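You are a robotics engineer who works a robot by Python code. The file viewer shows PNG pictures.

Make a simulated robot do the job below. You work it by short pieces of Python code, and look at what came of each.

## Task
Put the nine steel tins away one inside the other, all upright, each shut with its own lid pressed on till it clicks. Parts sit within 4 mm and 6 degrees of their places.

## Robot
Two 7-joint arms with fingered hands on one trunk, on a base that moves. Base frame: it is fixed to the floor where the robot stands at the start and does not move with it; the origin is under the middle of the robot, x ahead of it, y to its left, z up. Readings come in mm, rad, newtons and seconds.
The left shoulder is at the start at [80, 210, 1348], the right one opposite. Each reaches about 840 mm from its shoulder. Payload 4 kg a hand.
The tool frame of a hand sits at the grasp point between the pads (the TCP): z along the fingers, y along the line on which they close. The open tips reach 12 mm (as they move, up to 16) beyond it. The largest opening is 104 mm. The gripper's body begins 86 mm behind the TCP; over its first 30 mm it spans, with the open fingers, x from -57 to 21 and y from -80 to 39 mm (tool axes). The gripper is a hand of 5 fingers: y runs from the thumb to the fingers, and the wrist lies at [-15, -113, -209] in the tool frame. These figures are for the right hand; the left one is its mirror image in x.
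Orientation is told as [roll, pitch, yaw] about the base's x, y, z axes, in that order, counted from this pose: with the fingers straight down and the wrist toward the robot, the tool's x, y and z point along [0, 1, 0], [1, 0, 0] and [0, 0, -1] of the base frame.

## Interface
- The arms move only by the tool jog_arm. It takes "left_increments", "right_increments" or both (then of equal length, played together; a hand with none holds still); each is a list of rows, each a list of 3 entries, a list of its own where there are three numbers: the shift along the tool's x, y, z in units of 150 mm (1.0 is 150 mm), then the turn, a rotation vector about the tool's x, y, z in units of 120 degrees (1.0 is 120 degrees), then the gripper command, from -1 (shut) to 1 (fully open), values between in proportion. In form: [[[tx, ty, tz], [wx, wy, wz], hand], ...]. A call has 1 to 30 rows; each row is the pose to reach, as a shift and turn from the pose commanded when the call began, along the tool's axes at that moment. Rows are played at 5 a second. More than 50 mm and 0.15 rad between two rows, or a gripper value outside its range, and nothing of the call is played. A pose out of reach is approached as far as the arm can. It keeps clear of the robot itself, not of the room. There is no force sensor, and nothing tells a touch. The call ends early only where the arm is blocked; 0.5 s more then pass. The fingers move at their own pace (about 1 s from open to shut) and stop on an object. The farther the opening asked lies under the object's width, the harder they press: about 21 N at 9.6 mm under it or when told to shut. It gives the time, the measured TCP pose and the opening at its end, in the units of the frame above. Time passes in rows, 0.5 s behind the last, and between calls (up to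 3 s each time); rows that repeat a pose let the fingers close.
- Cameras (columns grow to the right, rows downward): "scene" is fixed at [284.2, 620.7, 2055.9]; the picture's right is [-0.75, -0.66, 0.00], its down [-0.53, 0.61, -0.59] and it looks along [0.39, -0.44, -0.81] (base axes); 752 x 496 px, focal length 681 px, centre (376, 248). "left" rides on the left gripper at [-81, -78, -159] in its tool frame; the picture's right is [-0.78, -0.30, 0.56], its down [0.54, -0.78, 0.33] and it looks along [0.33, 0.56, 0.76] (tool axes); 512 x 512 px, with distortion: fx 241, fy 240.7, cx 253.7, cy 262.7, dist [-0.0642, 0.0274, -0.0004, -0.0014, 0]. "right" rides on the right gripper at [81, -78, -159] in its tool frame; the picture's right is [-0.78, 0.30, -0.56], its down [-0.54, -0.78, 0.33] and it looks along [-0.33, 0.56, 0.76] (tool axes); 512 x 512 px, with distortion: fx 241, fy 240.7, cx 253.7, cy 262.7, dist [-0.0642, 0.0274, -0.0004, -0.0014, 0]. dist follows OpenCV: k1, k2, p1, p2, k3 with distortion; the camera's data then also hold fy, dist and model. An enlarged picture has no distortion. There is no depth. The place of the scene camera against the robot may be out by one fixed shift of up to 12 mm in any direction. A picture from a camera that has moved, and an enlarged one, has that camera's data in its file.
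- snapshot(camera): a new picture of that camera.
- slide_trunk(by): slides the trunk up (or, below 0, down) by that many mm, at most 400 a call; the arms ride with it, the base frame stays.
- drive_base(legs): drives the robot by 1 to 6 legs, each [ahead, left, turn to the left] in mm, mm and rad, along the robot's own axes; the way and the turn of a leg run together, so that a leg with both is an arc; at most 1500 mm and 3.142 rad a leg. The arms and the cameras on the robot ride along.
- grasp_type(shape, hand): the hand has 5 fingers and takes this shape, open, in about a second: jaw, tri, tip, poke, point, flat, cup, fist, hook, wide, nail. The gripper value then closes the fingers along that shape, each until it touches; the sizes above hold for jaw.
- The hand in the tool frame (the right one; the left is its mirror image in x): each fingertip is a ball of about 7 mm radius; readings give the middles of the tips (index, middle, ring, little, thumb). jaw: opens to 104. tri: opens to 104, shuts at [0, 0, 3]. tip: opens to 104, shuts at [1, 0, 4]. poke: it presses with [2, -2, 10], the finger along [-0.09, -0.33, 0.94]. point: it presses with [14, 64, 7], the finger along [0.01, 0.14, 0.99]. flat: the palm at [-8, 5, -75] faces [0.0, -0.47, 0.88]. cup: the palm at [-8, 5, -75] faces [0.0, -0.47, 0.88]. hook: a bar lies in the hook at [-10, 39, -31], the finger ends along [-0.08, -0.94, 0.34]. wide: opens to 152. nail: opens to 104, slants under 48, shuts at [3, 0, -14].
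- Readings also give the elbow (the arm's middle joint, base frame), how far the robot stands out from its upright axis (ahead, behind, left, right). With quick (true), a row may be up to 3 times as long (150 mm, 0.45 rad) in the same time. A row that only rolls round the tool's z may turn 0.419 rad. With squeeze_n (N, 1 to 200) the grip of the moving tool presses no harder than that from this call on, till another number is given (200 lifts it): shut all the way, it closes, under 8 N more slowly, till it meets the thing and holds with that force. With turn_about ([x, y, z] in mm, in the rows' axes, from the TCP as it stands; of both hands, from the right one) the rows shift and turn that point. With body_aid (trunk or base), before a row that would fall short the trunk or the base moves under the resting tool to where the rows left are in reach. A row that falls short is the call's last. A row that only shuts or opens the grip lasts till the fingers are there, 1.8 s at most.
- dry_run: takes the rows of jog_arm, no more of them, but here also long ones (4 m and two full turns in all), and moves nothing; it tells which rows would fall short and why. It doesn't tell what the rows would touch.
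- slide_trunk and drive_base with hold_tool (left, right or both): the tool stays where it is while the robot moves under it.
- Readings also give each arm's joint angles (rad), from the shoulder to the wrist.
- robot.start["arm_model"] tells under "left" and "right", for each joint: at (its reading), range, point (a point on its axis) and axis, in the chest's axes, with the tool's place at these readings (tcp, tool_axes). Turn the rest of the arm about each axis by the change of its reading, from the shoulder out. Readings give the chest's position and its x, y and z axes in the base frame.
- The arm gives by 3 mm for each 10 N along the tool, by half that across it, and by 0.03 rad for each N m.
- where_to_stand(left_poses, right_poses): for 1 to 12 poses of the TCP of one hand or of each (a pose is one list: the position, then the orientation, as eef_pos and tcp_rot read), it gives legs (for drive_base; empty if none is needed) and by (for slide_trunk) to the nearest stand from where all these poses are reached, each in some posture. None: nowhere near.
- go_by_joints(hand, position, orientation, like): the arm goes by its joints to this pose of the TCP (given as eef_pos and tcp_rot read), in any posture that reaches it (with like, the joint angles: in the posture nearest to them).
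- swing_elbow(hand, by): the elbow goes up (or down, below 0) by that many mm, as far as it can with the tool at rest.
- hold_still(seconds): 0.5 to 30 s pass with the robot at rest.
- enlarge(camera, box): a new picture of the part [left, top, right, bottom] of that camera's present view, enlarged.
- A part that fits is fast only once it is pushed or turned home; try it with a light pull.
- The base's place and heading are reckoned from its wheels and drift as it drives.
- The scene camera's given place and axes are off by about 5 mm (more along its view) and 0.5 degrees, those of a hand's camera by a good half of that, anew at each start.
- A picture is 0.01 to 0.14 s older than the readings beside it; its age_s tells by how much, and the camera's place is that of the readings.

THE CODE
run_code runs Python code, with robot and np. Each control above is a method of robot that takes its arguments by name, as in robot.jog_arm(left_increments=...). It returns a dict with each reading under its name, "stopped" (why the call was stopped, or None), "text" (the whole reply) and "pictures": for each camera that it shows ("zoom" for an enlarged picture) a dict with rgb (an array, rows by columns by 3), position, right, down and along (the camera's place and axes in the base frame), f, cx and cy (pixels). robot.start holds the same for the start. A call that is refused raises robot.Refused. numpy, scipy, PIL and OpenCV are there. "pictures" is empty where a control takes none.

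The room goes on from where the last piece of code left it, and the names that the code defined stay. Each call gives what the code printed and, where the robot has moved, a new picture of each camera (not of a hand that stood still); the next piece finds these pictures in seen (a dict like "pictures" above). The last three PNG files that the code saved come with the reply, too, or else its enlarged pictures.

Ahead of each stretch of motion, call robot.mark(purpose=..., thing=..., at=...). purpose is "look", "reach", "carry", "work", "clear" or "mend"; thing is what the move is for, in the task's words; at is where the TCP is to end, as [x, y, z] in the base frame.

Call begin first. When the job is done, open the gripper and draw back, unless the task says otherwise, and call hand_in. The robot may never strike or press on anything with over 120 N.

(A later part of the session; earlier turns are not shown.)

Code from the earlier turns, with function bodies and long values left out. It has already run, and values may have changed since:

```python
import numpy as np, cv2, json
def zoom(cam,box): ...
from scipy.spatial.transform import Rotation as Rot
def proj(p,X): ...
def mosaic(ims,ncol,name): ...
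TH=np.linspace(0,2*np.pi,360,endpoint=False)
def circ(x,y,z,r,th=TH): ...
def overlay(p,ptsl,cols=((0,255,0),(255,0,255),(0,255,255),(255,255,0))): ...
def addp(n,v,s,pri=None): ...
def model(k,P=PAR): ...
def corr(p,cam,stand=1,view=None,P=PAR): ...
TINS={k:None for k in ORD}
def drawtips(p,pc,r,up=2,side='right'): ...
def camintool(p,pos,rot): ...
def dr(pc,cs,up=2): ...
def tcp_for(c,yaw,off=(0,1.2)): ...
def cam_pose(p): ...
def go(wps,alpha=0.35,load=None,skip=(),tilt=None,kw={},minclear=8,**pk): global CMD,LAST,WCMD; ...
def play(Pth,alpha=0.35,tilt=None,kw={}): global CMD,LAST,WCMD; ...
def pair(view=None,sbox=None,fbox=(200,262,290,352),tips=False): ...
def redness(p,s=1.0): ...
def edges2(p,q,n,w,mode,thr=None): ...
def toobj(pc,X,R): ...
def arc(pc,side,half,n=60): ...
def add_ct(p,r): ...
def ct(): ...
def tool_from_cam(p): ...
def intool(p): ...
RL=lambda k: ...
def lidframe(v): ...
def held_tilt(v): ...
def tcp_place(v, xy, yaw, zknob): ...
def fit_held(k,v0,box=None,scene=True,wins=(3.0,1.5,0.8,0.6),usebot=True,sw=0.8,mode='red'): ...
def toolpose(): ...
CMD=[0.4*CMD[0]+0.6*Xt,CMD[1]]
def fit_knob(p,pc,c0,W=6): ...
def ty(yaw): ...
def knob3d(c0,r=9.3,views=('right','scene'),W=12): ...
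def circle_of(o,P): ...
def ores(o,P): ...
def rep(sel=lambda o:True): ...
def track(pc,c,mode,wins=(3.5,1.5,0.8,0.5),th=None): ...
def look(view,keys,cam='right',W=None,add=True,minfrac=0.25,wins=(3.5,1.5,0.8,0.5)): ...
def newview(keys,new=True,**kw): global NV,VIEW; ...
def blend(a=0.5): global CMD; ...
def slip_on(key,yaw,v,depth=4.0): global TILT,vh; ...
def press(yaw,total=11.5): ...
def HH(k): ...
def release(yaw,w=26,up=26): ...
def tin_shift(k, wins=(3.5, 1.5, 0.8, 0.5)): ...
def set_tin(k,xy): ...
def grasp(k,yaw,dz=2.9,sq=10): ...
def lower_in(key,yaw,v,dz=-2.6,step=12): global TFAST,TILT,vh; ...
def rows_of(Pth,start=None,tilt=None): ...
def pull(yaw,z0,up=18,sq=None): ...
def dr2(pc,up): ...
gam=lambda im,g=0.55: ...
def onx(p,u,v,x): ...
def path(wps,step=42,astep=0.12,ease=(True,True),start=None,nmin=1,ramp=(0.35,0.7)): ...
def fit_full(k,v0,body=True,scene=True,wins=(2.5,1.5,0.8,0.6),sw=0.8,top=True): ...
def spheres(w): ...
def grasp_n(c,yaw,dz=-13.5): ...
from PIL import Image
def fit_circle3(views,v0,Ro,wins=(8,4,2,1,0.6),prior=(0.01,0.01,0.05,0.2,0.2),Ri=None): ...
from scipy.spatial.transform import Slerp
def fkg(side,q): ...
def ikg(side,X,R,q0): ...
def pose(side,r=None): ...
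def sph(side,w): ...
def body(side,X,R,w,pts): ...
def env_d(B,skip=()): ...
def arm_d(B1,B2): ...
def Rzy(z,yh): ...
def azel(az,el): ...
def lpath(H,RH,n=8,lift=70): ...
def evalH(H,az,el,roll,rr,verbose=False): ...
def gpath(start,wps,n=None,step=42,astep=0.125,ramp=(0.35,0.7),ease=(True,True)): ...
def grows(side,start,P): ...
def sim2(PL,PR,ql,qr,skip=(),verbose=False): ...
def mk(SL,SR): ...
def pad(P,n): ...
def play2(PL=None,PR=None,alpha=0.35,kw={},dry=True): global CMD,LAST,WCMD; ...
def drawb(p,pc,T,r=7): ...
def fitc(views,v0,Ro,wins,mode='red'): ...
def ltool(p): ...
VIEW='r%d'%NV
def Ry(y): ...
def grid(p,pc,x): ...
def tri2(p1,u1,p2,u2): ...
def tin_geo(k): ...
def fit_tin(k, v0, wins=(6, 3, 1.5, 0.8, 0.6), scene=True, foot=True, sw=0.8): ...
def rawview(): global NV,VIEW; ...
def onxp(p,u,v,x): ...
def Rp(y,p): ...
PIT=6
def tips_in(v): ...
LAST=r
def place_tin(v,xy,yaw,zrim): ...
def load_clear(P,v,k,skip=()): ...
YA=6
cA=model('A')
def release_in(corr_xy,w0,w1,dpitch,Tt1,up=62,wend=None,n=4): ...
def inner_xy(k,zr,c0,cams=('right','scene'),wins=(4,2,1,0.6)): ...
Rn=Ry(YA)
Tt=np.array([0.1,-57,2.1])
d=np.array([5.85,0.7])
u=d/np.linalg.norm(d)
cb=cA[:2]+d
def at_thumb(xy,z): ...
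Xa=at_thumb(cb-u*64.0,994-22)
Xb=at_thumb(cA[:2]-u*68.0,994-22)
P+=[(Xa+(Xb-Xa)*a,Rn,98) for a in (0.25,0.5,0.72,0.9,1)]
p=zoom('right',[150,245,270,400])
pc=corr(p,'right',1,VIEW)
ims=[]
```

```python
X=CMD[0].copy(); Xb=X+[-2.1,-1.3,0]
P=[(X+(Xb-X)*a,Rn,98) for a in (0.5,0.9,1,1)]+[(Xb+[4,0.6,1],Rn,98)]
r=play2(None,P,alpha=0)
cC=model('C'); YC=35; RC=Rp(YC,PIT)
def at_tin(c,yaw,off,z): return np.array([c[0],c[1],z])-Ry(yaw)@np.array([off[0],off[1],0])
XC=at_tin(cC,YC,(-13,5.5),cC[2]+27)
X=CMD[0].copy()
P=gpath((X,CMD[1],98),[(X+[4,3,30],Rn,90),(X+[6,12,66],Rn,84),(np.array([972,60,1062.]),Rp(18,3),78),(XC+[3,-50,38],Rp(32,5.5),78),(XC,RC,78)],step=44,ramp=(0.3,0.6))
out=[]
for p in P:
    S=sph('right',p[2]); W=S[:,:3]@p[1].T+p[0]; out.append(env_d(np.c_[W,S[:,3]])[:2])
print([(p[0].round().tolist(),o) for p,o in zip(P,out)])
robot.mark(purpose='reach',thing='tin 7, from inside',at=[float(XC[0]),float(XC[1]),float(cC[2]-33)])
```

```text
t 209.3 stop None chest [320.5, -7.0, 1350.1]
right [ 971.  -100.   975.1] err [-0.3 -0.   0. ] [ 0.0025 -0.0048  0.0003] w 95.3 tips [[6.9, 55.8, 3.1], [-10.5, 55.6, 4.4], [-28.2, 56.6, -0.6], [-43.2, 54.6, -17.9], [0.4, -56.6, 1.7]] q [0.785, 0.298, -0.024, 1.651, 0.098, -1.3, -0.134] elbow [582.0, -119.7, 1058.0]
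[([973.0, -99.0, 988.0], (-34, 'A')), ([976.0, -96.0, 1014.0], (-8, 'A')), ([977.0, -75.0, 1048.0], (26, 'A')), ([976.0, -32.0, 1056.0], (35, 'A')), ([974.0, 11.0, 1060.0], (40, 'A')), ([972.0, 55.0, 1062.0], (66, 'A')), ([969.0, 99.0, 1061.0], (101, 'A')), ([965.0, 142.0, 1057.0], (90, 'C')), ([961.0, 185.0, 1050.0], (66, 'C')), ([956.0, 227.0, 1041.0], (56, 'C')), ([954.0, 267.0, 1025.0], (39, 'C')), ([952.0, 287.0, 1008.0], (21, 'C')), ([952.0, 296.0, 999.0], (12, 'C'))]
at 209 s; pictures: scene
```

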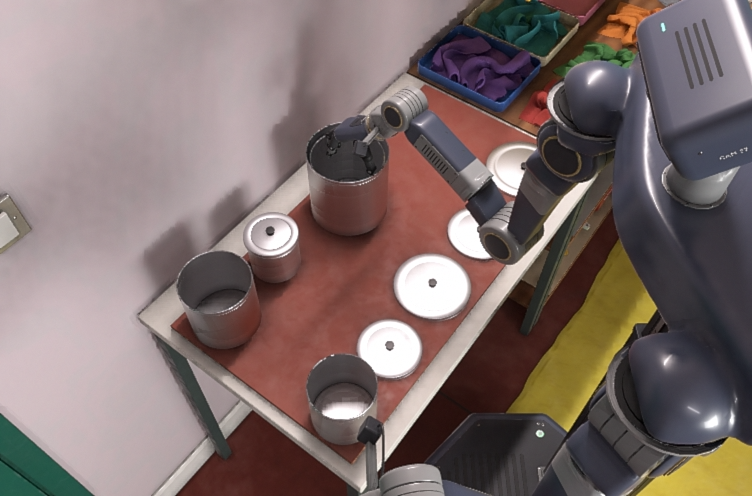

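```python
seen['right']=robot.snapshot(camera='right')['pictures']['right']
ims=newview(['A'])
o,ims=inner_xy('B',994.6,model('A')); mosaic(ims,2,'m1.png')
v_,im=fit_tin('B',[2,10,-19,0,0],wins=(2,1,0.6),foot=False)
```

```text
r60 A 99 shift [0.6 0.7] OK
r60A:0.08mm
r60 [-0.4777 -0.5679 -0.1896 -0.     -0.0001 -0.0007] tool [ 971.3 -100.   976. ] read [971.0, -100.0, 975.1] cmd [ 971.3 -100.   975.1] knob z 850.85
right B [980.1 -95.6] 0.48 | A [980.2 -97. ] 0.55 | offset [-0.1  1.5]
scene B [980.4 -96.1] 0.43 | A [980.  -96.8] 0.76 | offset [0.4 0.7]
  inliers ['89/92', '0/0']
  inliers ['74/93', '0/0']
rim centre in tool [  3.47   9.22 -19.11] tilt deg [ 0.25 -0.04] scene shift [ 0.2 -0.3 -0.4] | world rim [980.  -95.6 995.2] foot [979.8 -95.6 833.6] axis deg [ 0.1 -0. ]
at 209 s; pictures: m1.png
```

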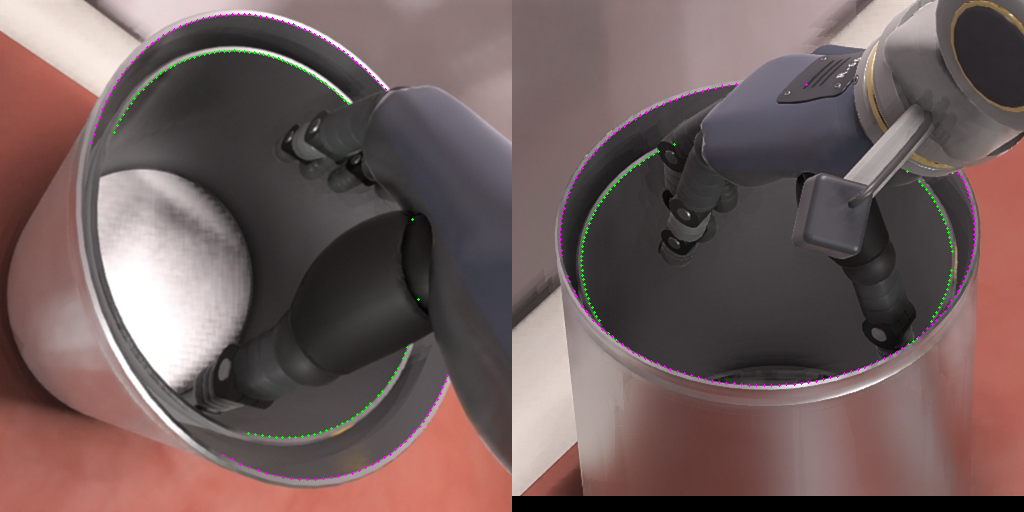

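```python
BIN=np.array([980.2,-95.9,994.8])
r=play2(None,P,alpha=0.35)
```

```text
t 212.4 stop None chest [321.3, -6.0, 1350.3]
right [953.7 296.9 998.3] err [ 1.8  1.  -0.2] [-0.0019 -0.0059 -0.0004] w 81.0 tips [[6.5, 46.2, 3.8], [-10.8, 45.1, 3.8], [-28.4, 46.8, -0.6], [-43.6, 48.0, -13.8], [0.2, -47.0, 2.8]] q [0.105, 0.871, -0.3, 0.927, 0.089, -1.239, 0.262] elbow [695.2, 8.4, 1141.6]
at 212 s; pictures: scene, right
```

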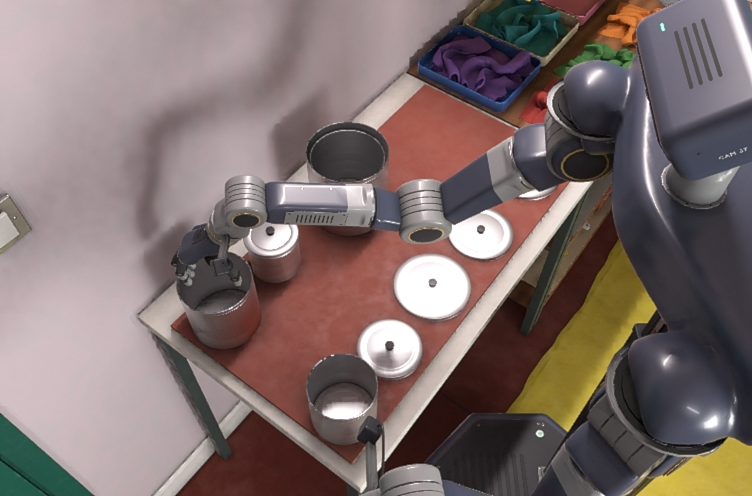

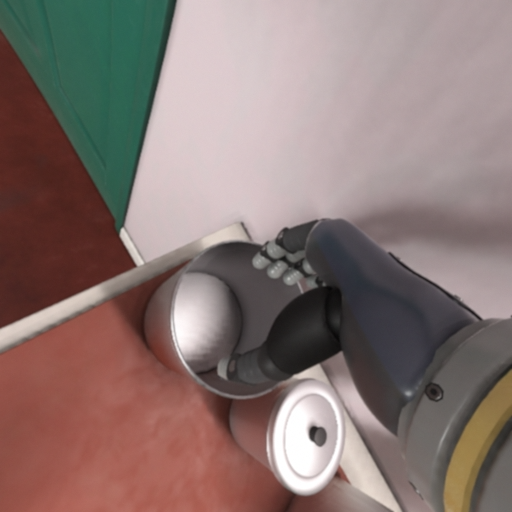

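```python
ims=newview(['C','d']); print(model('C').round(1))
Xt,Rt=toolpose(); zs2=zoom('scene',[160,195,280,310]); ps2=corr(zs2,'scene'); tw=np.array(LAST['right_fingertips'])@Rt.T+Xt
mosaic([ims[0],drawb(zs2,ps2,tw)],2,'m1.png')
```

```text
r61 C 81 shift [1.5 0.2] OK
  r61 d 0 shift [0. 0.] dropped
r61C:0.10mm
r61 [-1.1919 -0.1056  0.6269 -0.0001  0.0012 -0.0005] tool [952.8 296.9 998.8] read [953.7, 296.9, 998.3] cmd [952.5 296.2 998.4] knob z 850.82
[963.9 288.4 971.5  68.7]
at 212 s; pictures: m1.png
```

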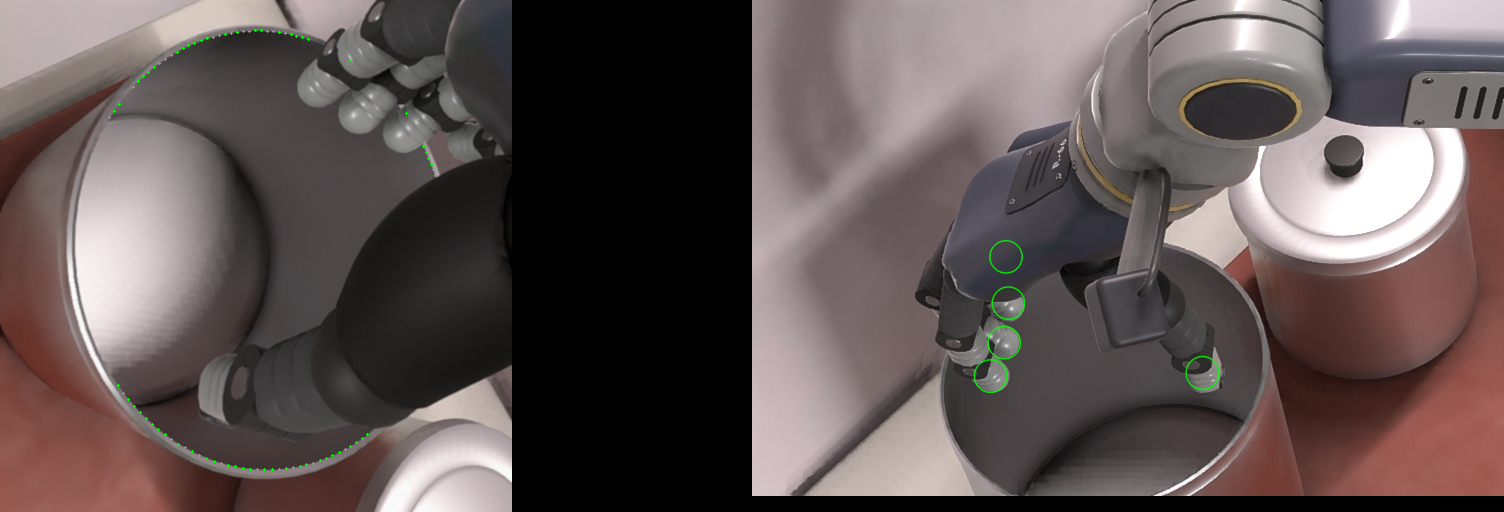

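```python
zs3=zoom('scene',[160,235,222,290]); p3=toobj(corr(zs3,'scene'),Xt,Rt)
p2=toobj(ps2,Xt,Rt)
print('middle PIP',onxp(p2,182,300,-2),'index PIP',onxp(p2,201,343,15),'index DIP',onxp(p2,216,372,14.5),'index tip',onxp(p2,239,377,6.5))
Image.fromarray(cv2.resize((255*(zs3['rgb']/255.)**0.6).astype(np.uint8),None,fx=1.6,fy=1.6,interpolation=cv2.INTER_CUBIC)).save('m1.png')
```

```text
middle PIP [ -2.   59.  -39.9] index PIP [ 15.   47.5 -33.9] index DIP [ 14.5  48.8 -11. ] index tip [ 6.5 46.2  4.8]
at 212 s; pictures: m1.png
```

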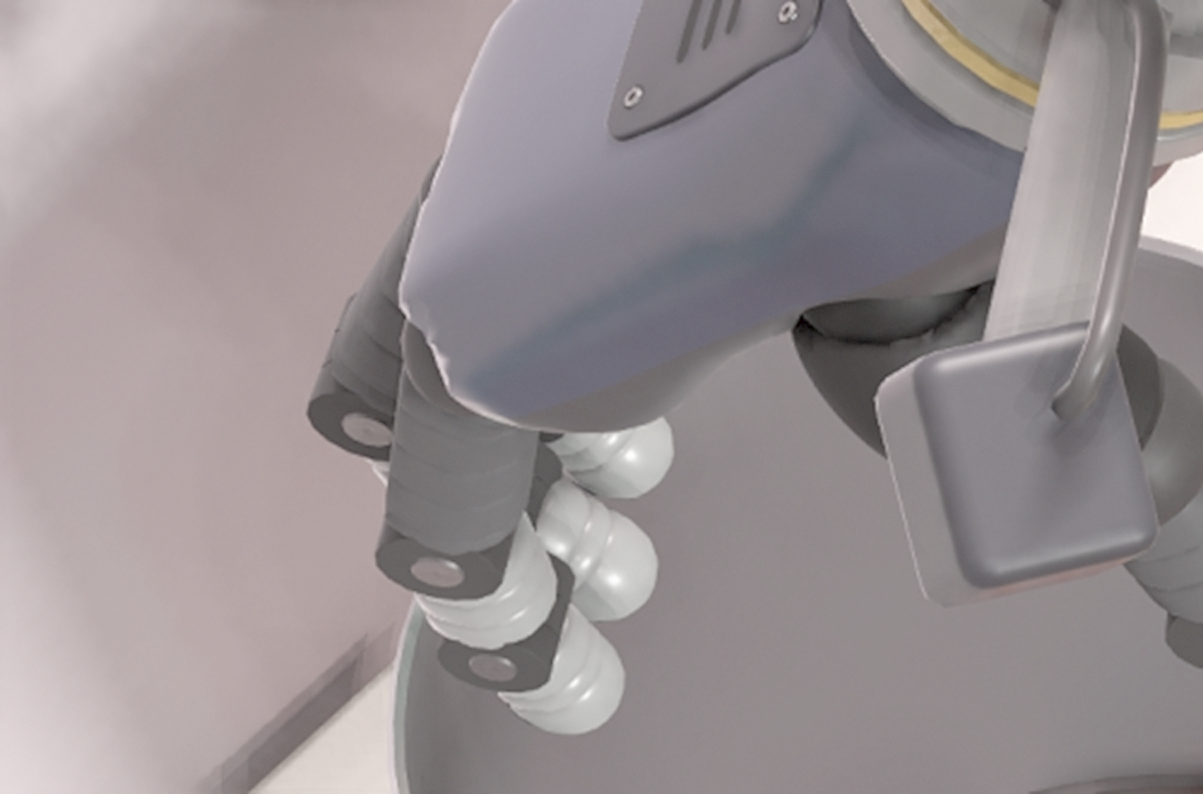

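```python
blend(0.5); cC=model('C')
XG=at_tin(cC,YC,(-13,6.0),cC[2]-34); yh=Ry(YC)[:,1]; WC=133
P=gpath((CMD[0],CMD[1],78),[(XG+[0,0,42],RC,78),(XG,RC,78)],step=19,ramp=(0.4,0.75))
P[-1]=(XG,RC,88); P+=[(XG-yh*d+[0,0,dz],RC,w) for d,dz,w in ((1,0,103),(3,0,118),(5,0,WC),(7,0,WC),(7.5,1.5,WC))]
P+=[(XG-yh*7.5+[0,0,dz],RC,WC) for dz in (4,8,12.5,16,17.5)]
r=play2(None,P,alpha=0)
```

```text
t 215.9 stop None chest [321.6, -6.0, 1350.6]
right [945.1 290.  954.3] err [-0.3 -1.3 -0.7] [ 0.0007 -0.0028 -0.0028] w 129.3 tips [[5.3, 69.2, -4.7], [-11.0, 64.0, -1.7], [-27.2, 69.5, -5.9], [-41.8, 63.9, -25.0], [-3.9, -47.7, 1.8]] q [0.122, 0.799, -0.335, 0.904, 0.091, -1.145, 0.279] elbow [683.5, -3.2, 1127.6]
at 216 s; pictures: scene, right
```

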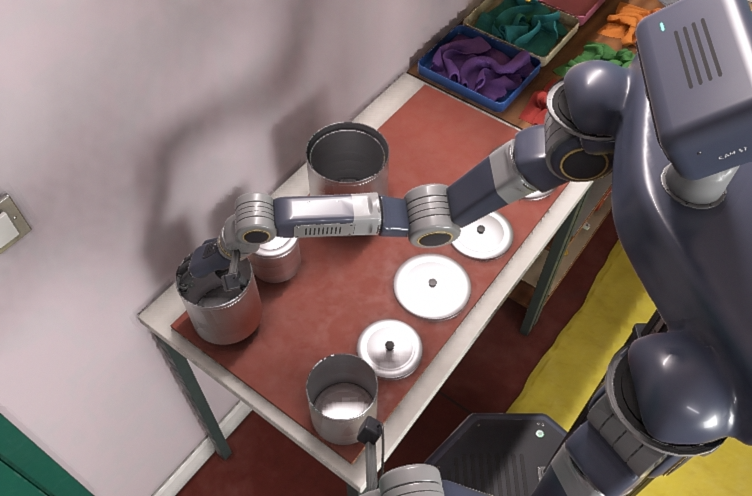

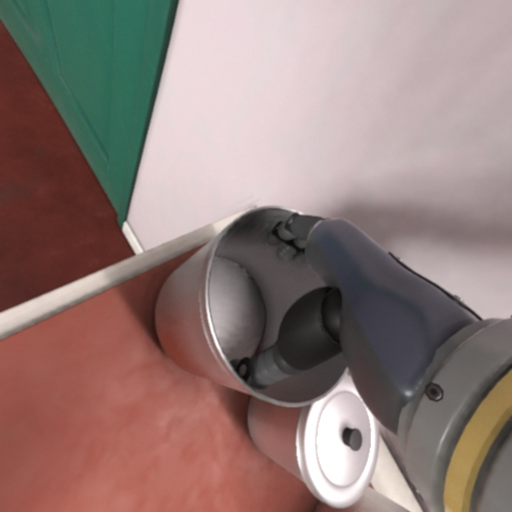

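```python
rawview()
vt,ims=fit_tin('C',[-13,12,-33,np.radians(-6),0],wins=(12,8,4,2,1,0.6)); tips_in(vt)
mosaic(ims,2,'m1.png')
```

```text
tool [945.6 291.1 956.5] read [945.1, 290.0, 954.3] cmd [945.4 291.3 955. ]
  inliers ['84/102', '50/50']
  inliers ['90/118', '50/50']
rim centre in tool [-12.65   8.31 -36.04] tilt deg [-4.93  0.32] scene shift [-0.4 -0.7  0. ] | world rim [962.7 287.6 991.5] foot [960.2 286.6 849.7] axis deg [1.  0.4]
tips: depth [-36.6 -39.  -35.2 -15.6 -32.9] r [60.6 52.6 60.2 61.8 59.7]
at 216 s; pictures: m1.png
```

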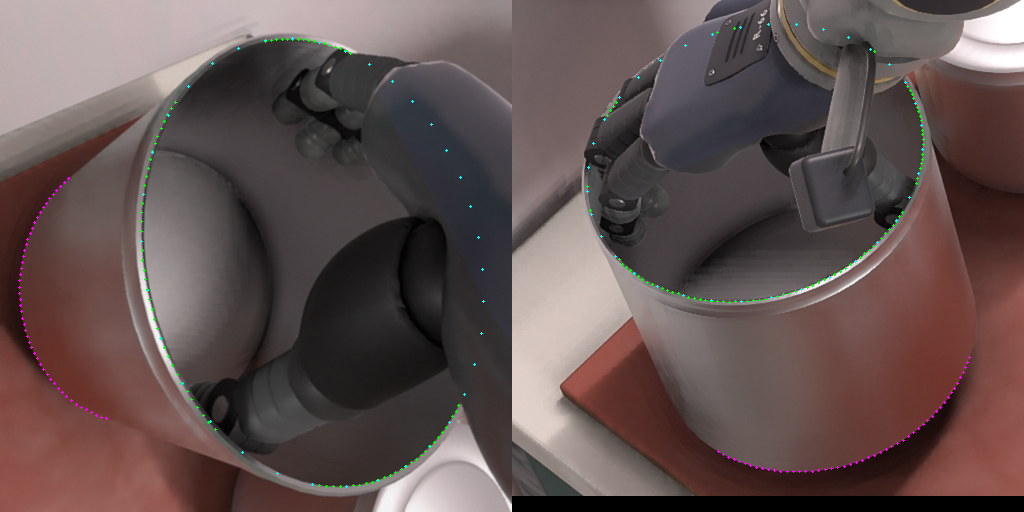

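```python
TINS.pop('C',None); HC=tin_geo('C')[1]; YA=12; cA=model('A')
addp('E3',[989.9,125.4],0.3)
def tins_now():
    out={}
    for k in TINS:
        c=model(TINS[k] or k); out[k]=(c[0],c[1],c[2],c[3]+2.5) if k!='E' else (989.9,125.4,947.5,58)
    return out
XA,RA=place_tin(vt,BIN,YA,cA[2]+11+HC); RM=Slerp([0,1],Rot.from_matrix([CMD[1],RA])); X=CMD[0]
P=gpath((X,CMD[1],WC),[(X+[0,-6,90],RM(0.15).as_matrix(),WC),(np.array([955,160,XA[2]+6]),RM(0.5).as_matrix(),WC),(XA,RA,WC)],step=38,ramp=(0.2,0.45,0.75))
lc=load_clear(P,vt,'C'); print(len(P),lc)
robot.mark(purpose='carry',thing='tin 7, into tin 8',at=[float(XA[0]),float(XA[1]),float(XA[2]-184)])
if min(lc)[0]>=9: r=play2(None,P,alpha=0.3)
```

```text
17 [(24, 'mat'), (35, 'E'), (33, 'E'), (29, 'E'), (24, 'E'), (44, 'E'), (63, 'E'), (76, 'E'), (77, 'A'), (42, 'A'), (17, 'A'), (16, 'A'), (15, 'A'), (14, 'A'), (12, 'A'), (11, 'A'), (11, 'A')]
t 219.7 stop None chest [321.7, -8.4, 1349.5]
right [ 966.8  -86.9 1129.2] err [ 0.3 -0.8  1.1] [ 0.0041 -0.0023  0.0005] w 130.0 tips [[5.3, 69.2, -4.7], [-11.4, 64.7, -2.3], [-27.2, 69.5, -5.9], [-41.8, 63.9, -25.0], [-5.5, -47.1, 2.3]] q [0.798, 0.698, -0.063, 1.744, 0.169, -1.88, -0.131] elbow [690.4, -127.4, 1103.4]
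at 220 s; pictures: scene, right
```

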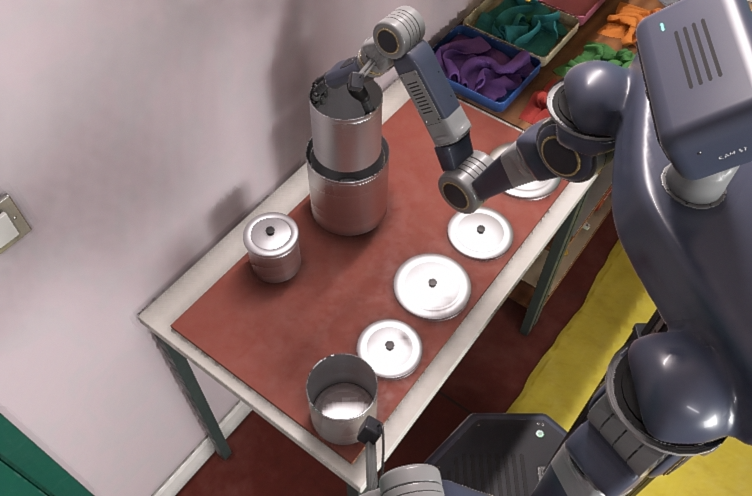

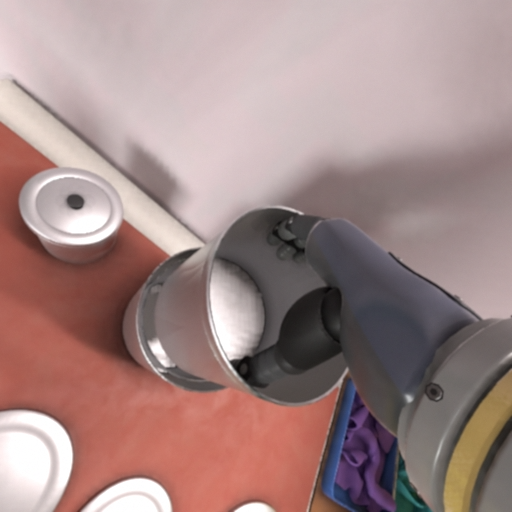

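```python
ims=newview(['A','b','c'])
vt,ims2=fit_tin('C',vt,wins=(6,4,2,1,0.6)); tips_in(vt); print(BIN)
mosaic(ims[:1]+ims2,3,'m1.png')
```

```text
r63 A 64 shift [-0.2 -0.2] OK
  r63 b 61 shift [ 0.7 -1.6] OK
  r63 c 61 shift [ 0.4 -1.6] OK
r63A:0.20mm r63b:0.65mm r63c:0.28mm
r63 [ 0.7127 -0.9977 -0.096   0.0048  0.0024 -0.0012] tool [ 966.5  -88.4 1128.5] read [966.8, -86.9, 1129.2] cmd [ 966.6  -86.3 1128.4] knob z 850.86
  inliers ['92/108', '45/47']
  inliers ['116/133', '50/50']
rim centre in tool [-12.93   8.43 -36.17] tilt deg [-4.67  0.66] scene shift [0.3 0.1 0.4] | world rim [ 980.5  -98.8 1163.7] foot [ 979.4  -96.7 1021.8] axis deg [ 0.4 -0.8]
tips: depth [-36.5 -38.3 -35.  -15.3 -33.9] r [60.7 53.3 60.2 61.6 58.9]
[980.2 -95.9 994.8]
at 220 s; pictures: m1.png
```

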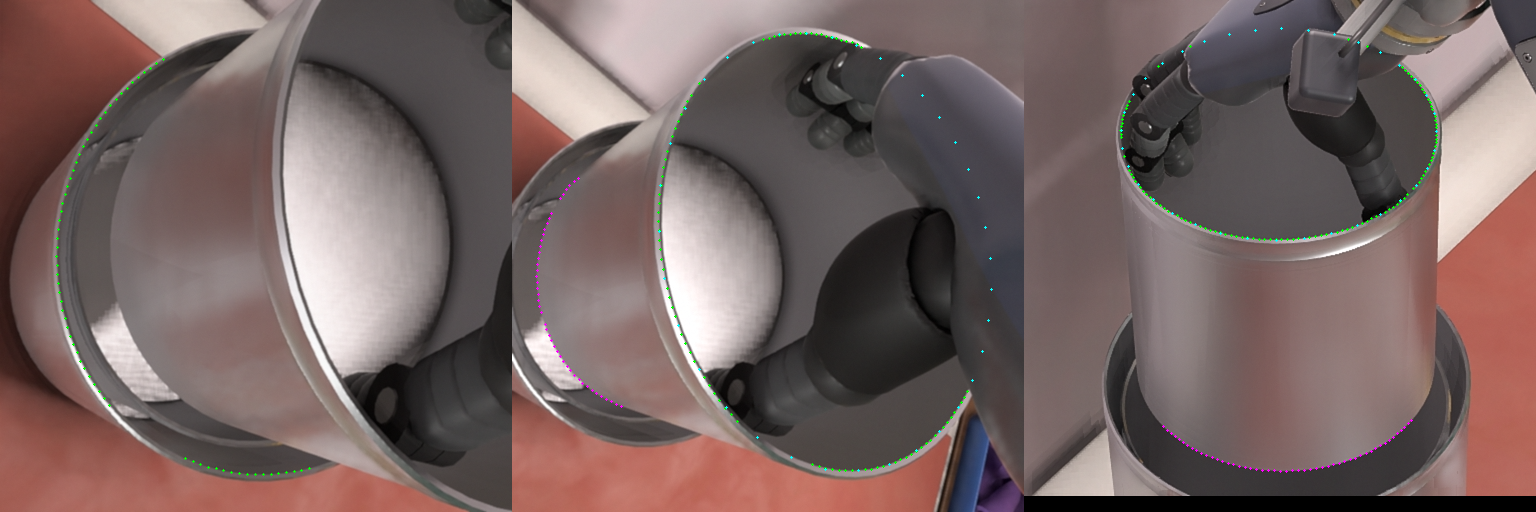

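```python
blend(0.4); tgt=np.array([980.2,-96.3])
X1,R1=place_tin(vt,tgt,YA,cA[2]+HC-8); X2,R2=place_tin(vt,tgt,YA,977.6)
P=gpath((CMD[0],CMD[1],WC),[(X1+[0,0,8],R1,WC),(X1-[0,0,20],R1,WC),(X2+[0,0,8],R2,WC)],step=28,ramp=(0.2,0.45,0.75),astep=0.03)
P=P[:-1]+[(X2+[0,0,dz],R2,WC) for dz in (7,3,0.8,0)]
print([p[0].round(1).tolist() for p in P])
r=play2(None,P,alpha=0)
```

```text
[[966.5, -86.7, 1123.2], [966.5, -86.4, 1111.4], [966.5, -86.4, 1091.8], [966.5, -86.4, 1065.5], [966.5, -86.4, 1039.3], [966.5, -86.4, 1013.1], [966.5, -86.4, 986.8], [966.5, -86.4, 967.1], [966.5, -86.4, 955.3], [966.5, -86.4, 949.1], [966.5, -86.4, 945.1], [966.5, -86.4, 942.9], [966.5, -86.4, 942.1]]
t 222.5 stop None chest [321.0, -6.9, 1350.0]
right [967.  -86.3 943.9] err [0.5 0.1 1.8] [-0.0061 -0.0069  0.0036] w 130.0 tips [[5.3, 69.2, -4.7], [-11.4, 64.7, -2.3], [-27.2, 69.5, -5.9], [-43.3, 64.7, -24.7], [-5.5, -47.1, 2.3]] q [0.791, 0.314, -0.066, 1.55, 0.124, -1.299, -0.213] elbow [590.9, -120.2, 1054.5]
at 223 s; pictures: scene, right
```

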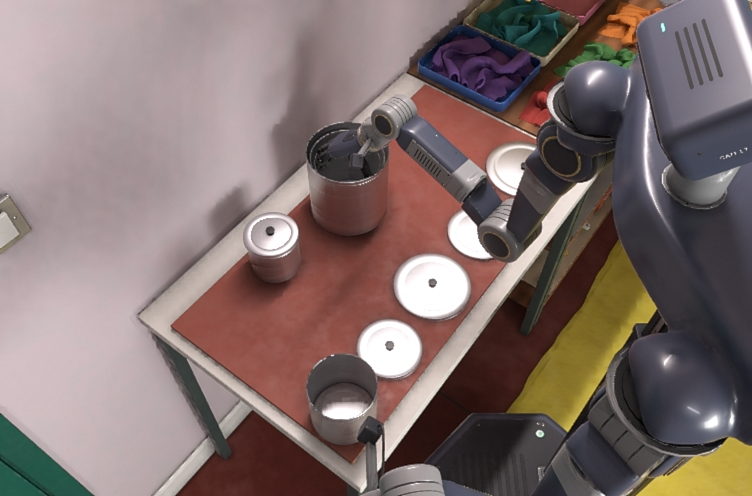

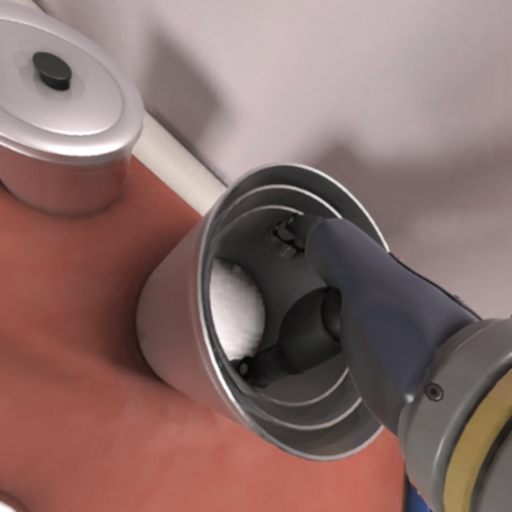

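```python
ims=newview(['A'])
vt,ims2=fit_tin('C',vt,wins=(3,2,1,0.6),foot=False); tips_in(vt)
o,ims3=inner_xy('B',994.8,BIN,wins=(2,1,0.6))
mosaic(ims2+ims3,2,'m1.png')
```

```text
r64 A 90 shift [-1.1 -0.5] OK
r64A:0.19mm
r64 [1.0221 0.2962 0.1013 0.0013 0.0007 0.0009] tool [967.6 -85.9 943.7] read [967.0, -86.3, 943.9] cmd [966.5 -86.4 942.1] knob z 850.88
  inliers ['93/110', '0/0']
  inliers ['62/86', '0/0']
rim centre in tool [-13.25   8.59 -36.07] tilt deg [-5.11  0.05] scene shift [-0.8 -0.3 -0.3] | world rim [981.3 -95.9 979.2] foot [983.4 -97.6 837.3] axis deg [-0.8  0.7]
tips: depth [-36.7 -38.6 -35.5 -16.3 -33.3] r [60.5 52.9 59.6 62.6 59.4]
right B [980.9 -95.7] 0.47 | A [980.  -96.9] 0.48 | offset [0.9 1.2]
scene B [980.2 -95.9] 0.5 | A [979.9 -96.7] 0.83 | offset [0.3 0.9]
at 223 s; pictures: m1.png
```

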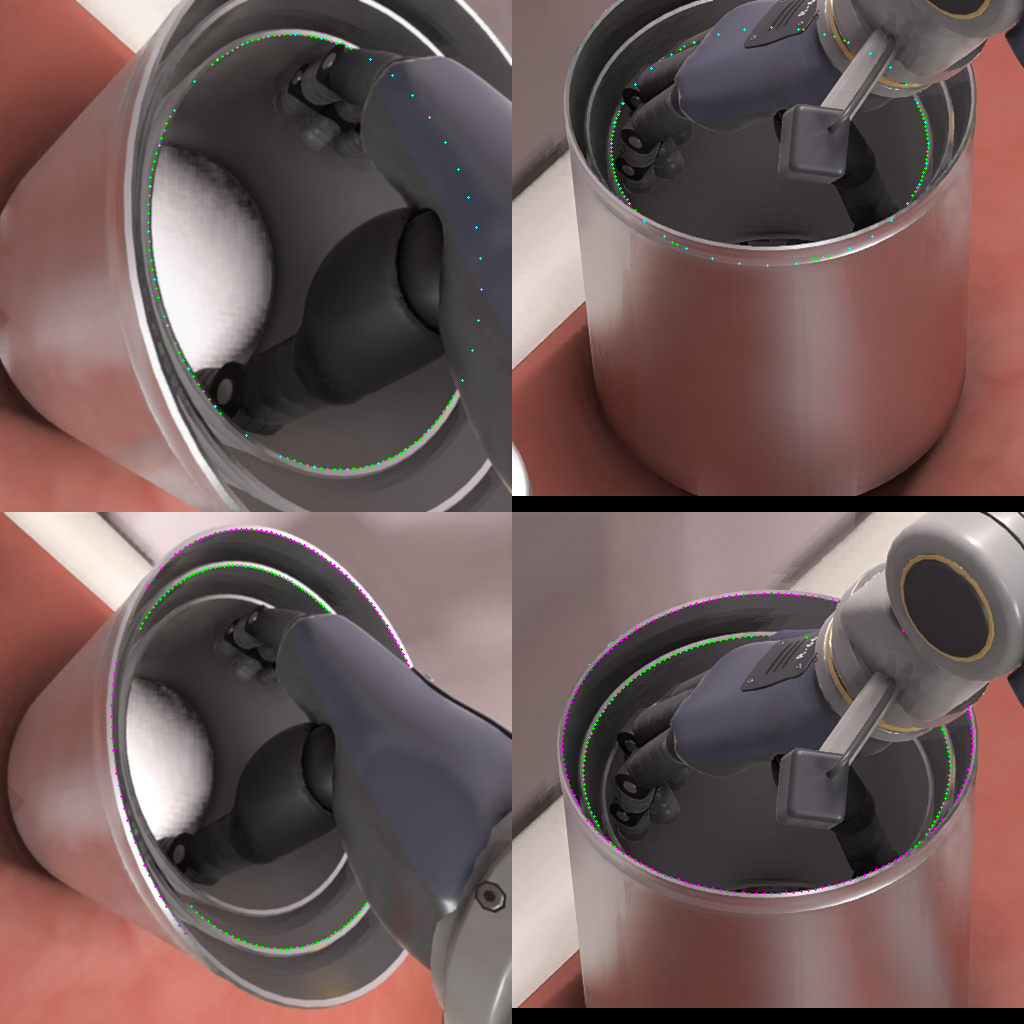

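```python
P=release_in((-0.6,0),WC,96,-3.0,[-3,-51.5,2.3],wend=78,n=5)[:8]
for p in P: print(p[0].round(1),p[2])
robot.mark(purpose='clear',thing='tin 7, set inside tin 8',at=[float(P[-1][0][0]),float(P[-1][0][1]),1040.])
r=play2(None,P,alpha=0.2)
```

```text
[965.9 -86.4 943.9] 133
[966.9 -86.7 944.3] 125.6
[967.8 -87.  944.8] 118.2
[968.8 -87.3 945.2] 110.8
[969.8 -87.6 945.7] 103.4
[970.7 -87.9 946.2] 96.0
[970.7 -87.9 946.5] 85
[970.7 -87.9 947.7] 78
t 226.0 stop None chest [321.1, -7.0, 1350.0]
right [970.3 -87.2 947.9] err [-0.4  0.7  0.2] [-0.0025  0.0045 -0.0055] w 78.8 tips [[6.9, 47.2, 5.6], [-11.6, 45.0, 4.4], [-26.7, 46.7, -0.6], [-43.2, 47.6, -13.6], [0.6, -38.0, 4.0]] q [0.796, 0.295, -0.059, 1.569, 0.14, -1.258, -0.222] elbow [582.1, -118.6, 1056.5]
at 226 s; pictures: scene, right
```

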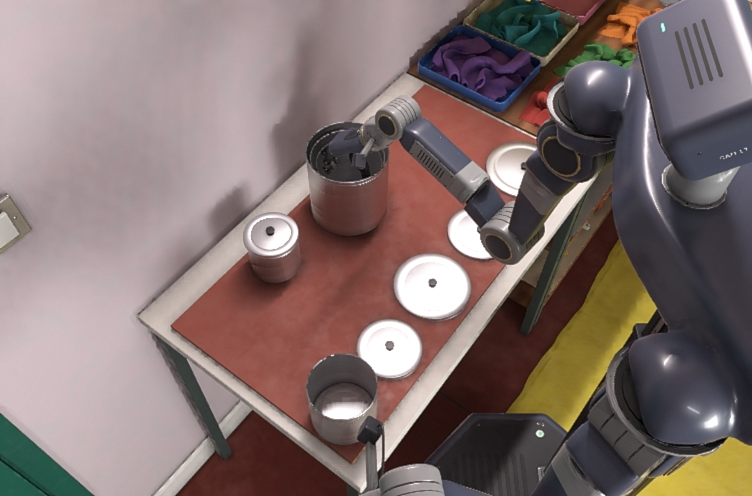

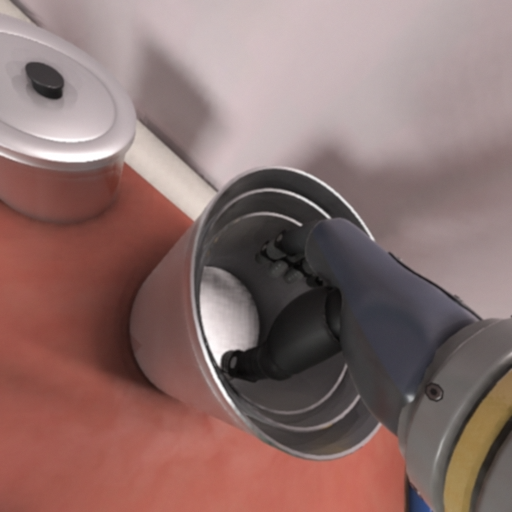

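```python
seen['right']=robot.snapshot(camera='right')['pictures']['right']
ims=newview(['A'])
o,ims=inner_xy('C',979.1,BIN); o,ims3=inner_xy('B',994.8,BIN,wins=(2,1,0.6))
mosaic(ims,2,'m1.png')
```

```text
r65 A 97 shift [ 0.4 -0.1] OK
r65A:0.09mm
r65 [-0.354   0.1239  0.0169 -0.0001 -0.0001 -0.0001] tool [970.  -87.  947.5] read [970.3, -87.2, 947.9] cmd [970.6 -87.8 947.8] knob z 850.88
right C [976.4 -96.6] 0.44 | A [979.9 -96.9] 0.26 | offset [-3.5  0.3]
scene C [976.8 -97.1] 0.37 | A [979.9 -96.8] 0.81 | offset [-3.1 -0.3]
right B [979.5 -95.8] 0.47 | A [980.  -96.9] 0.55 | offset [-0.5  1.1]
scene B [979.8 -96.2] 0.48 | A [979.9 -96.8] 0.82 | offset [-0.   0.6]
at 226 s; pictures: m1.png
```

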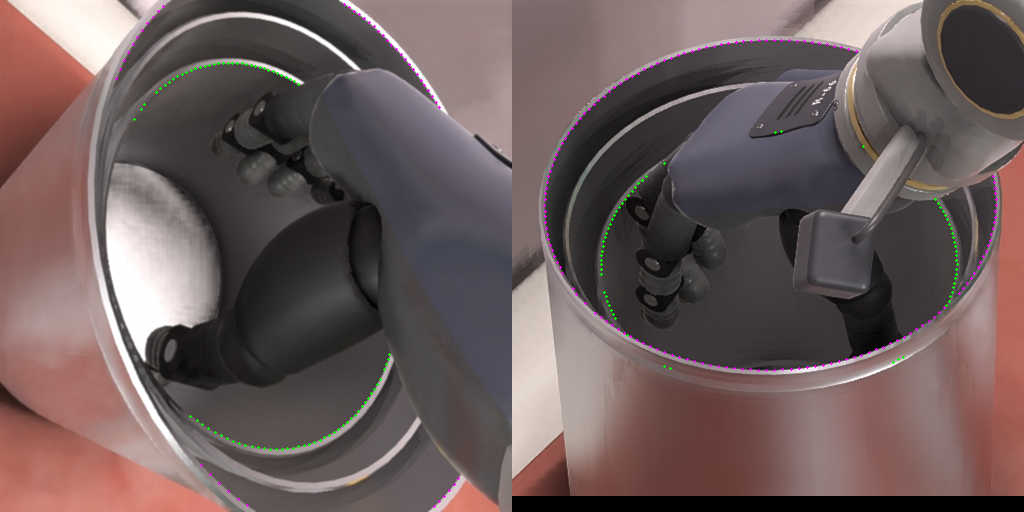

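```python
blend(0.5); X=CMD[0].copy(); Rn=CMD[1]; u=np.array([np.cos(np.radians(14)),np.sin(np.radians(14)),0])
robot.mark(purpose='work',thing='tin 7: nudge it to the middle of tin 8',at=[float(a) for a in X+u*9.5])
r=play2(None,[(X+u*d,Rn,78) for d in (2.5,5.5,7.5,8.8,9.5)],alpha=0)
```

```text
t 227.4 stop None chest [320.9, -7.0, 1350.0]
right [979.1 -84.4 947.1] err [-0.5  0.7 -0.5] [-0.0016  0.0016 -0.0034] w 78.9 tips [[6.1, 45.5, 4.4], [-10.8, 46.0, 4.1], [-26.7, 46.7, -0.6], [-43.2, 47.6, -13.6], [0.4, -47.6, 2.8]] q [0.789, 0.325, -0.059, 1.534, 0.138, -1.251, -0.216] elbow [590.9, -118.8, 1057.3]
at 227 s; pictures: scene, right
```

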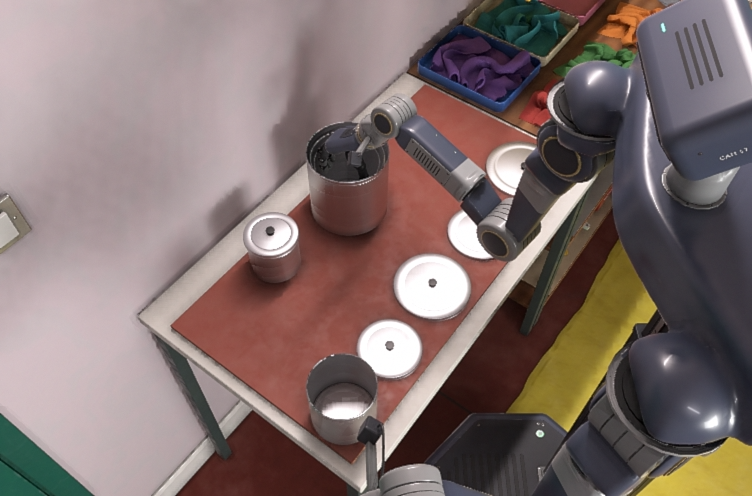

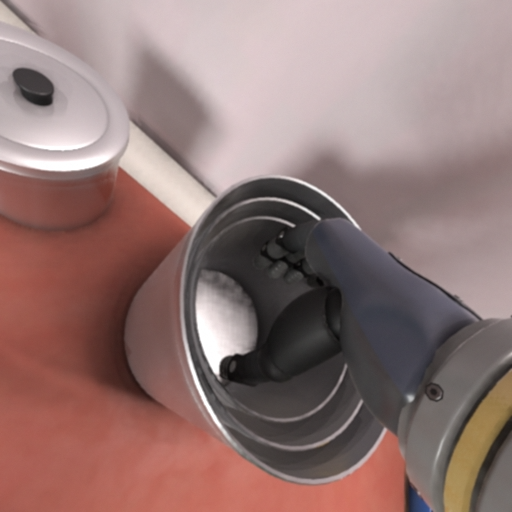

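```python
seen['right']=robot.snapshot(camera='right')['pictures']['right']
ims=newview(['A'])
o,ims=inner_xy('C',979.1,BIN); o,ims3=inner_xy('B',994.8,BIN,wins=(2,1,0.6))
mosaic(ims,2,'m1.png')
```

```text
r66 A 74 shift [-1.2  0.2] OK
r66A:0.15mm
r66 [ 1.0825 -0.2864  0.116   0.0002  0.0001  0.0005] tool [980.3 -85.1 947.6] read [979.1, -84.4, 947.1] cmd [979.6 -85.1 947.6] knob z 850.87
right C [982.5 -95.2] 0.46 | A [980.3 -96.1] 0.31 | offset [2.2 0.9]
scene C [981.7 -95.6] 0.38 | A [979.9 -96.8] 0.81 | offset [1.9 1.2]
right B [980.9 -95.7] 0.47 | A [979.9 -96.9] 0.42 | offset [1.  1.2]
scene B [980.1 -96.1] 0.47 | A [979.9 -96.8] 0.81 | offset [0.3 0.6]
at 227 s; pictures: m1.png
```

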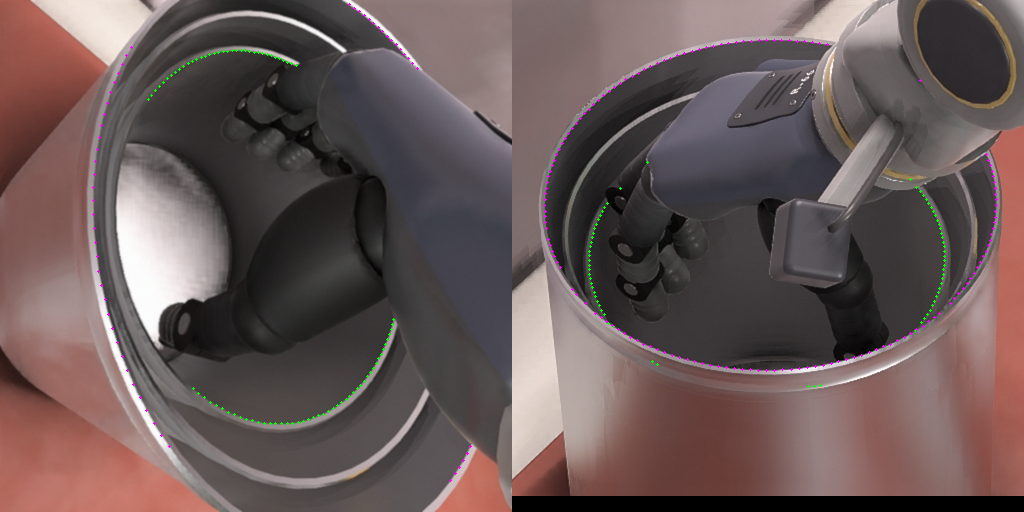

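```python
cD=model('D'); YD=62; RD=Rp(YD,PIT); XD=at_tin(cD,YD,(-13,8.5),cD[2]+27); X=CMD[0].copy()
Xo=X-u*6
P=[(X-u*3+[0,0,1],CMD[1],74)]+gpath((X-u*3+[0,0,1],CMD[1],74),[(Xo+[0,0,25],CMD[1],66),(Xo+[-2,2,78],CMD[1],58),(np.array([895,0,1062.]),Rp(25,4),52),(XD+[45,-45,40],Rp(56,5.5),52),(XD,RD,52)],step=44,ramp=(0.3,0.6))
out=[]; qq=np.array(LAST['right_joint angles']); BL=body('left',*pose('left'),138,ikg('left',*pose('left'),np.array(LAST['left_joint angles']))[2])
for p in P:
    qq,e,pts,m=ikg('right',p[0],p[1],qq); B_=body('right',*p,pts); out.append((p[0].round().tolist(),env_d(B_)[:2],round(m,2),arm_d(BL,B_)[0]))
for o_ in out: print(o_)
robot.mark(purpose='reach',thing='tin 6, from inside',at=[float(XD[0]),float(XD[1]),float(cD[2]-32)])
r=play2(None,P,alpha=0.35)
```

```text
([977.0, -86.0, 949.0], (-55, 'A'), np.float64(0.75), 296)
([975.0, -86.0, 962.0], (-59, 'A'), np.float64(0.71), 296)
([973.0, -86.0, 987.0], (-34, 'A'), np.float64(0.62), 296)
([970.0, -83.0, 1030.0], (8, 'A'), np.float64(0.48), 296)
([945.0, -55.0, 1050.0], (28, 'A'), np.float64(0.37), 296)
([916.0, -23.0, 1059.0], (37, 'A'), np.float64(0.3), 296)
([887.0, 8.0, 1062.0], (43, 'A'), np.float64(0.26), 296)
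([858.0, 40.0, 1061.0], (70, 'A'), np.float64(0.24), 296)
([828.0, 72.0, 1058.0], (104, 'A'), np.float64(0.24), 296)
([798.0, 103.0, 1053.0], (128, 'E'), np.float64(0.25), 296)
([769.0, 134.0, 1047.0], (142, 'D'), np.float64(0.27), 260)
([739.0, 165.0, 1040.0], (104, 'D'), np.float64(0.3), 226)
([710.0, 196.0, 1031.0], (72, 'D'), np.float64(0.33), 194)
([680.0, 226.0, 1021.0], (56, 'D'), np.float64(0.36), 166)
([653.0, 254.0, 1003.0], (37, 'D'), np.float64(0.43), 147)
([638.0, 269.0, 987.0], (21, 'D'), np.float64(0.48), 143)
([631.0, 276.0, 979.0], (14, 'D'), np.float64(0.51), 142)
t 231.2 stop None chest [320.5, -6.4, 1350.5]
right [629.7 275.7 977.3] err [-1.1 -0.3 -1.8] [-0.0043 -0.0011  0.0052] w 52.4 tips [[5.9, 32.6, 3.6], [-10.7, 32.9, 3.8], [-26.8, 33.6, -0.4], [-41.8, 35.7, -11.5], [0.2, -33.7, 2.6]] q [-0.01, 0.284, -0.677, 1.78, -0.005, -1.492, 0.347] elbow [574.8, -74.6, 1053.9]
at 231 s; pictures: scene, right
```

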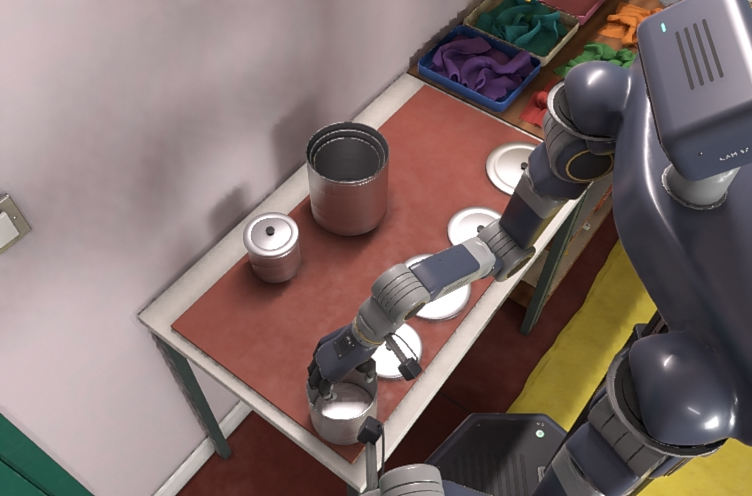

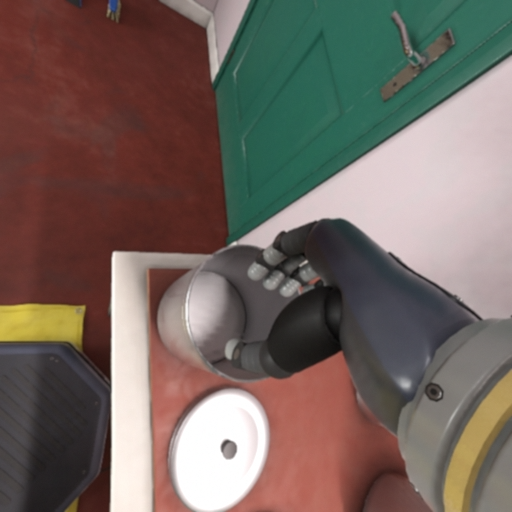

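```python
ims=newview(['D','d']); print(model('D').round(1))
Xt,Rt=toolpose(); zs2=zoom('scene',[290,300,400,410]); ps2=corr(zs2,'scene'); tw=np.array(LAST['right_fingertips'])@Rt.T+Xt
o,ims3=inner_xy('C',979.1,BIN,cams=('scene',)); o,ims4=inner_xy('B',994.8,BIN,cams=('scene',),wins=(2,1,0.6))
mosaic([ims[0],drawb(zs2,ps2,tw)[:,120:632]]+ims3,3,'m1.png')
```

```text
r67 D 54 shift [-0.4  0.5] OK
  r67 d 159 shift [-0.3  0.3] OK
r67D:0.15mm r67d:0.17mm
r67 [ 0.3107 -0.4251  0.0897  0.0007 -0.0001 -0.0006] tool [630.6 276.  978.2] read [629.7, 275.7, 977.3] cmd [630.4 275.9 978.5] knob z 850.85
[646.2 277.4 952.1  60.4]
scene C [981.8 -95.5] 0.7 | A [979.9 -96.9] 0.94 | offset [1.9 1.4]
scene B [980.1 -96.1] 0.7 | A [979.9 -96.9] 0.96 | offset [0.3 0.8]
at 231 s; pictures: m1.png
```

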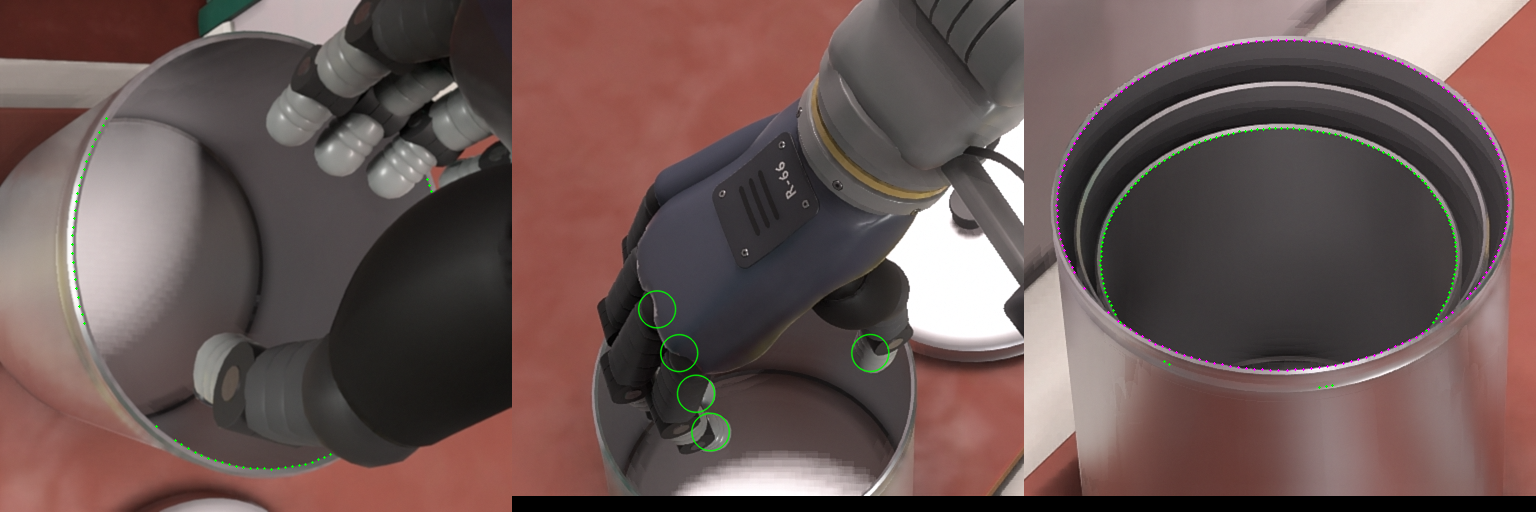

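```python
blend(0.5); cD=model('D'); BIN=np.array([980.5,-96.3,994.8]); CIN=np.array([982.1,-95.7,979.1])
XG=at_tin(cD,YD,(-13,7.5),cD[2]-31); yh=Ry(YD)[:,1]; WD=114
P=gpath((CMD[0],CMD[1],52),[(XG+[0,0,40],RD,52),(XG,RD,52)],step=18,ramp=(0.4,0.75))
P[-1]=(XG,RD,62); P+=[(XG-yh*d+[0,0,dz],RD,w) for d,dz,w in ((0.8,0,80),(2,0,97),(3.2,0,WD),(4.3,0,WD),(4.8,1.5,WD))]
P+=[(XG-yh*4.8+[0,0,dz],RD,WD) for dz in (4,8,12.5,16,17.5)]
r=play2(None,P,alpha=0)
```

```text
t 235.5 stop None chest [320.6, -6.4, 1350.5]
right [629.  272.3 936.8] err [ 0.  -0.3 -1.8] [-0.0034  0.0007  0.005 ] w 104.9 tips [[6.1, 62.9, -0.4], [-12.0, 63.1, 1.2], [-26.7, 63.8, -1.8], [-40.0, 57.2, -21.1], [3.1, -32.5, 7.5]] q [0.007, 0.195, -0.674, 1.717, -0.047, -1.356, 0.323] elbow [556.6, -96.4, 1050.0]
at 236 s; pictures: scene, right
```

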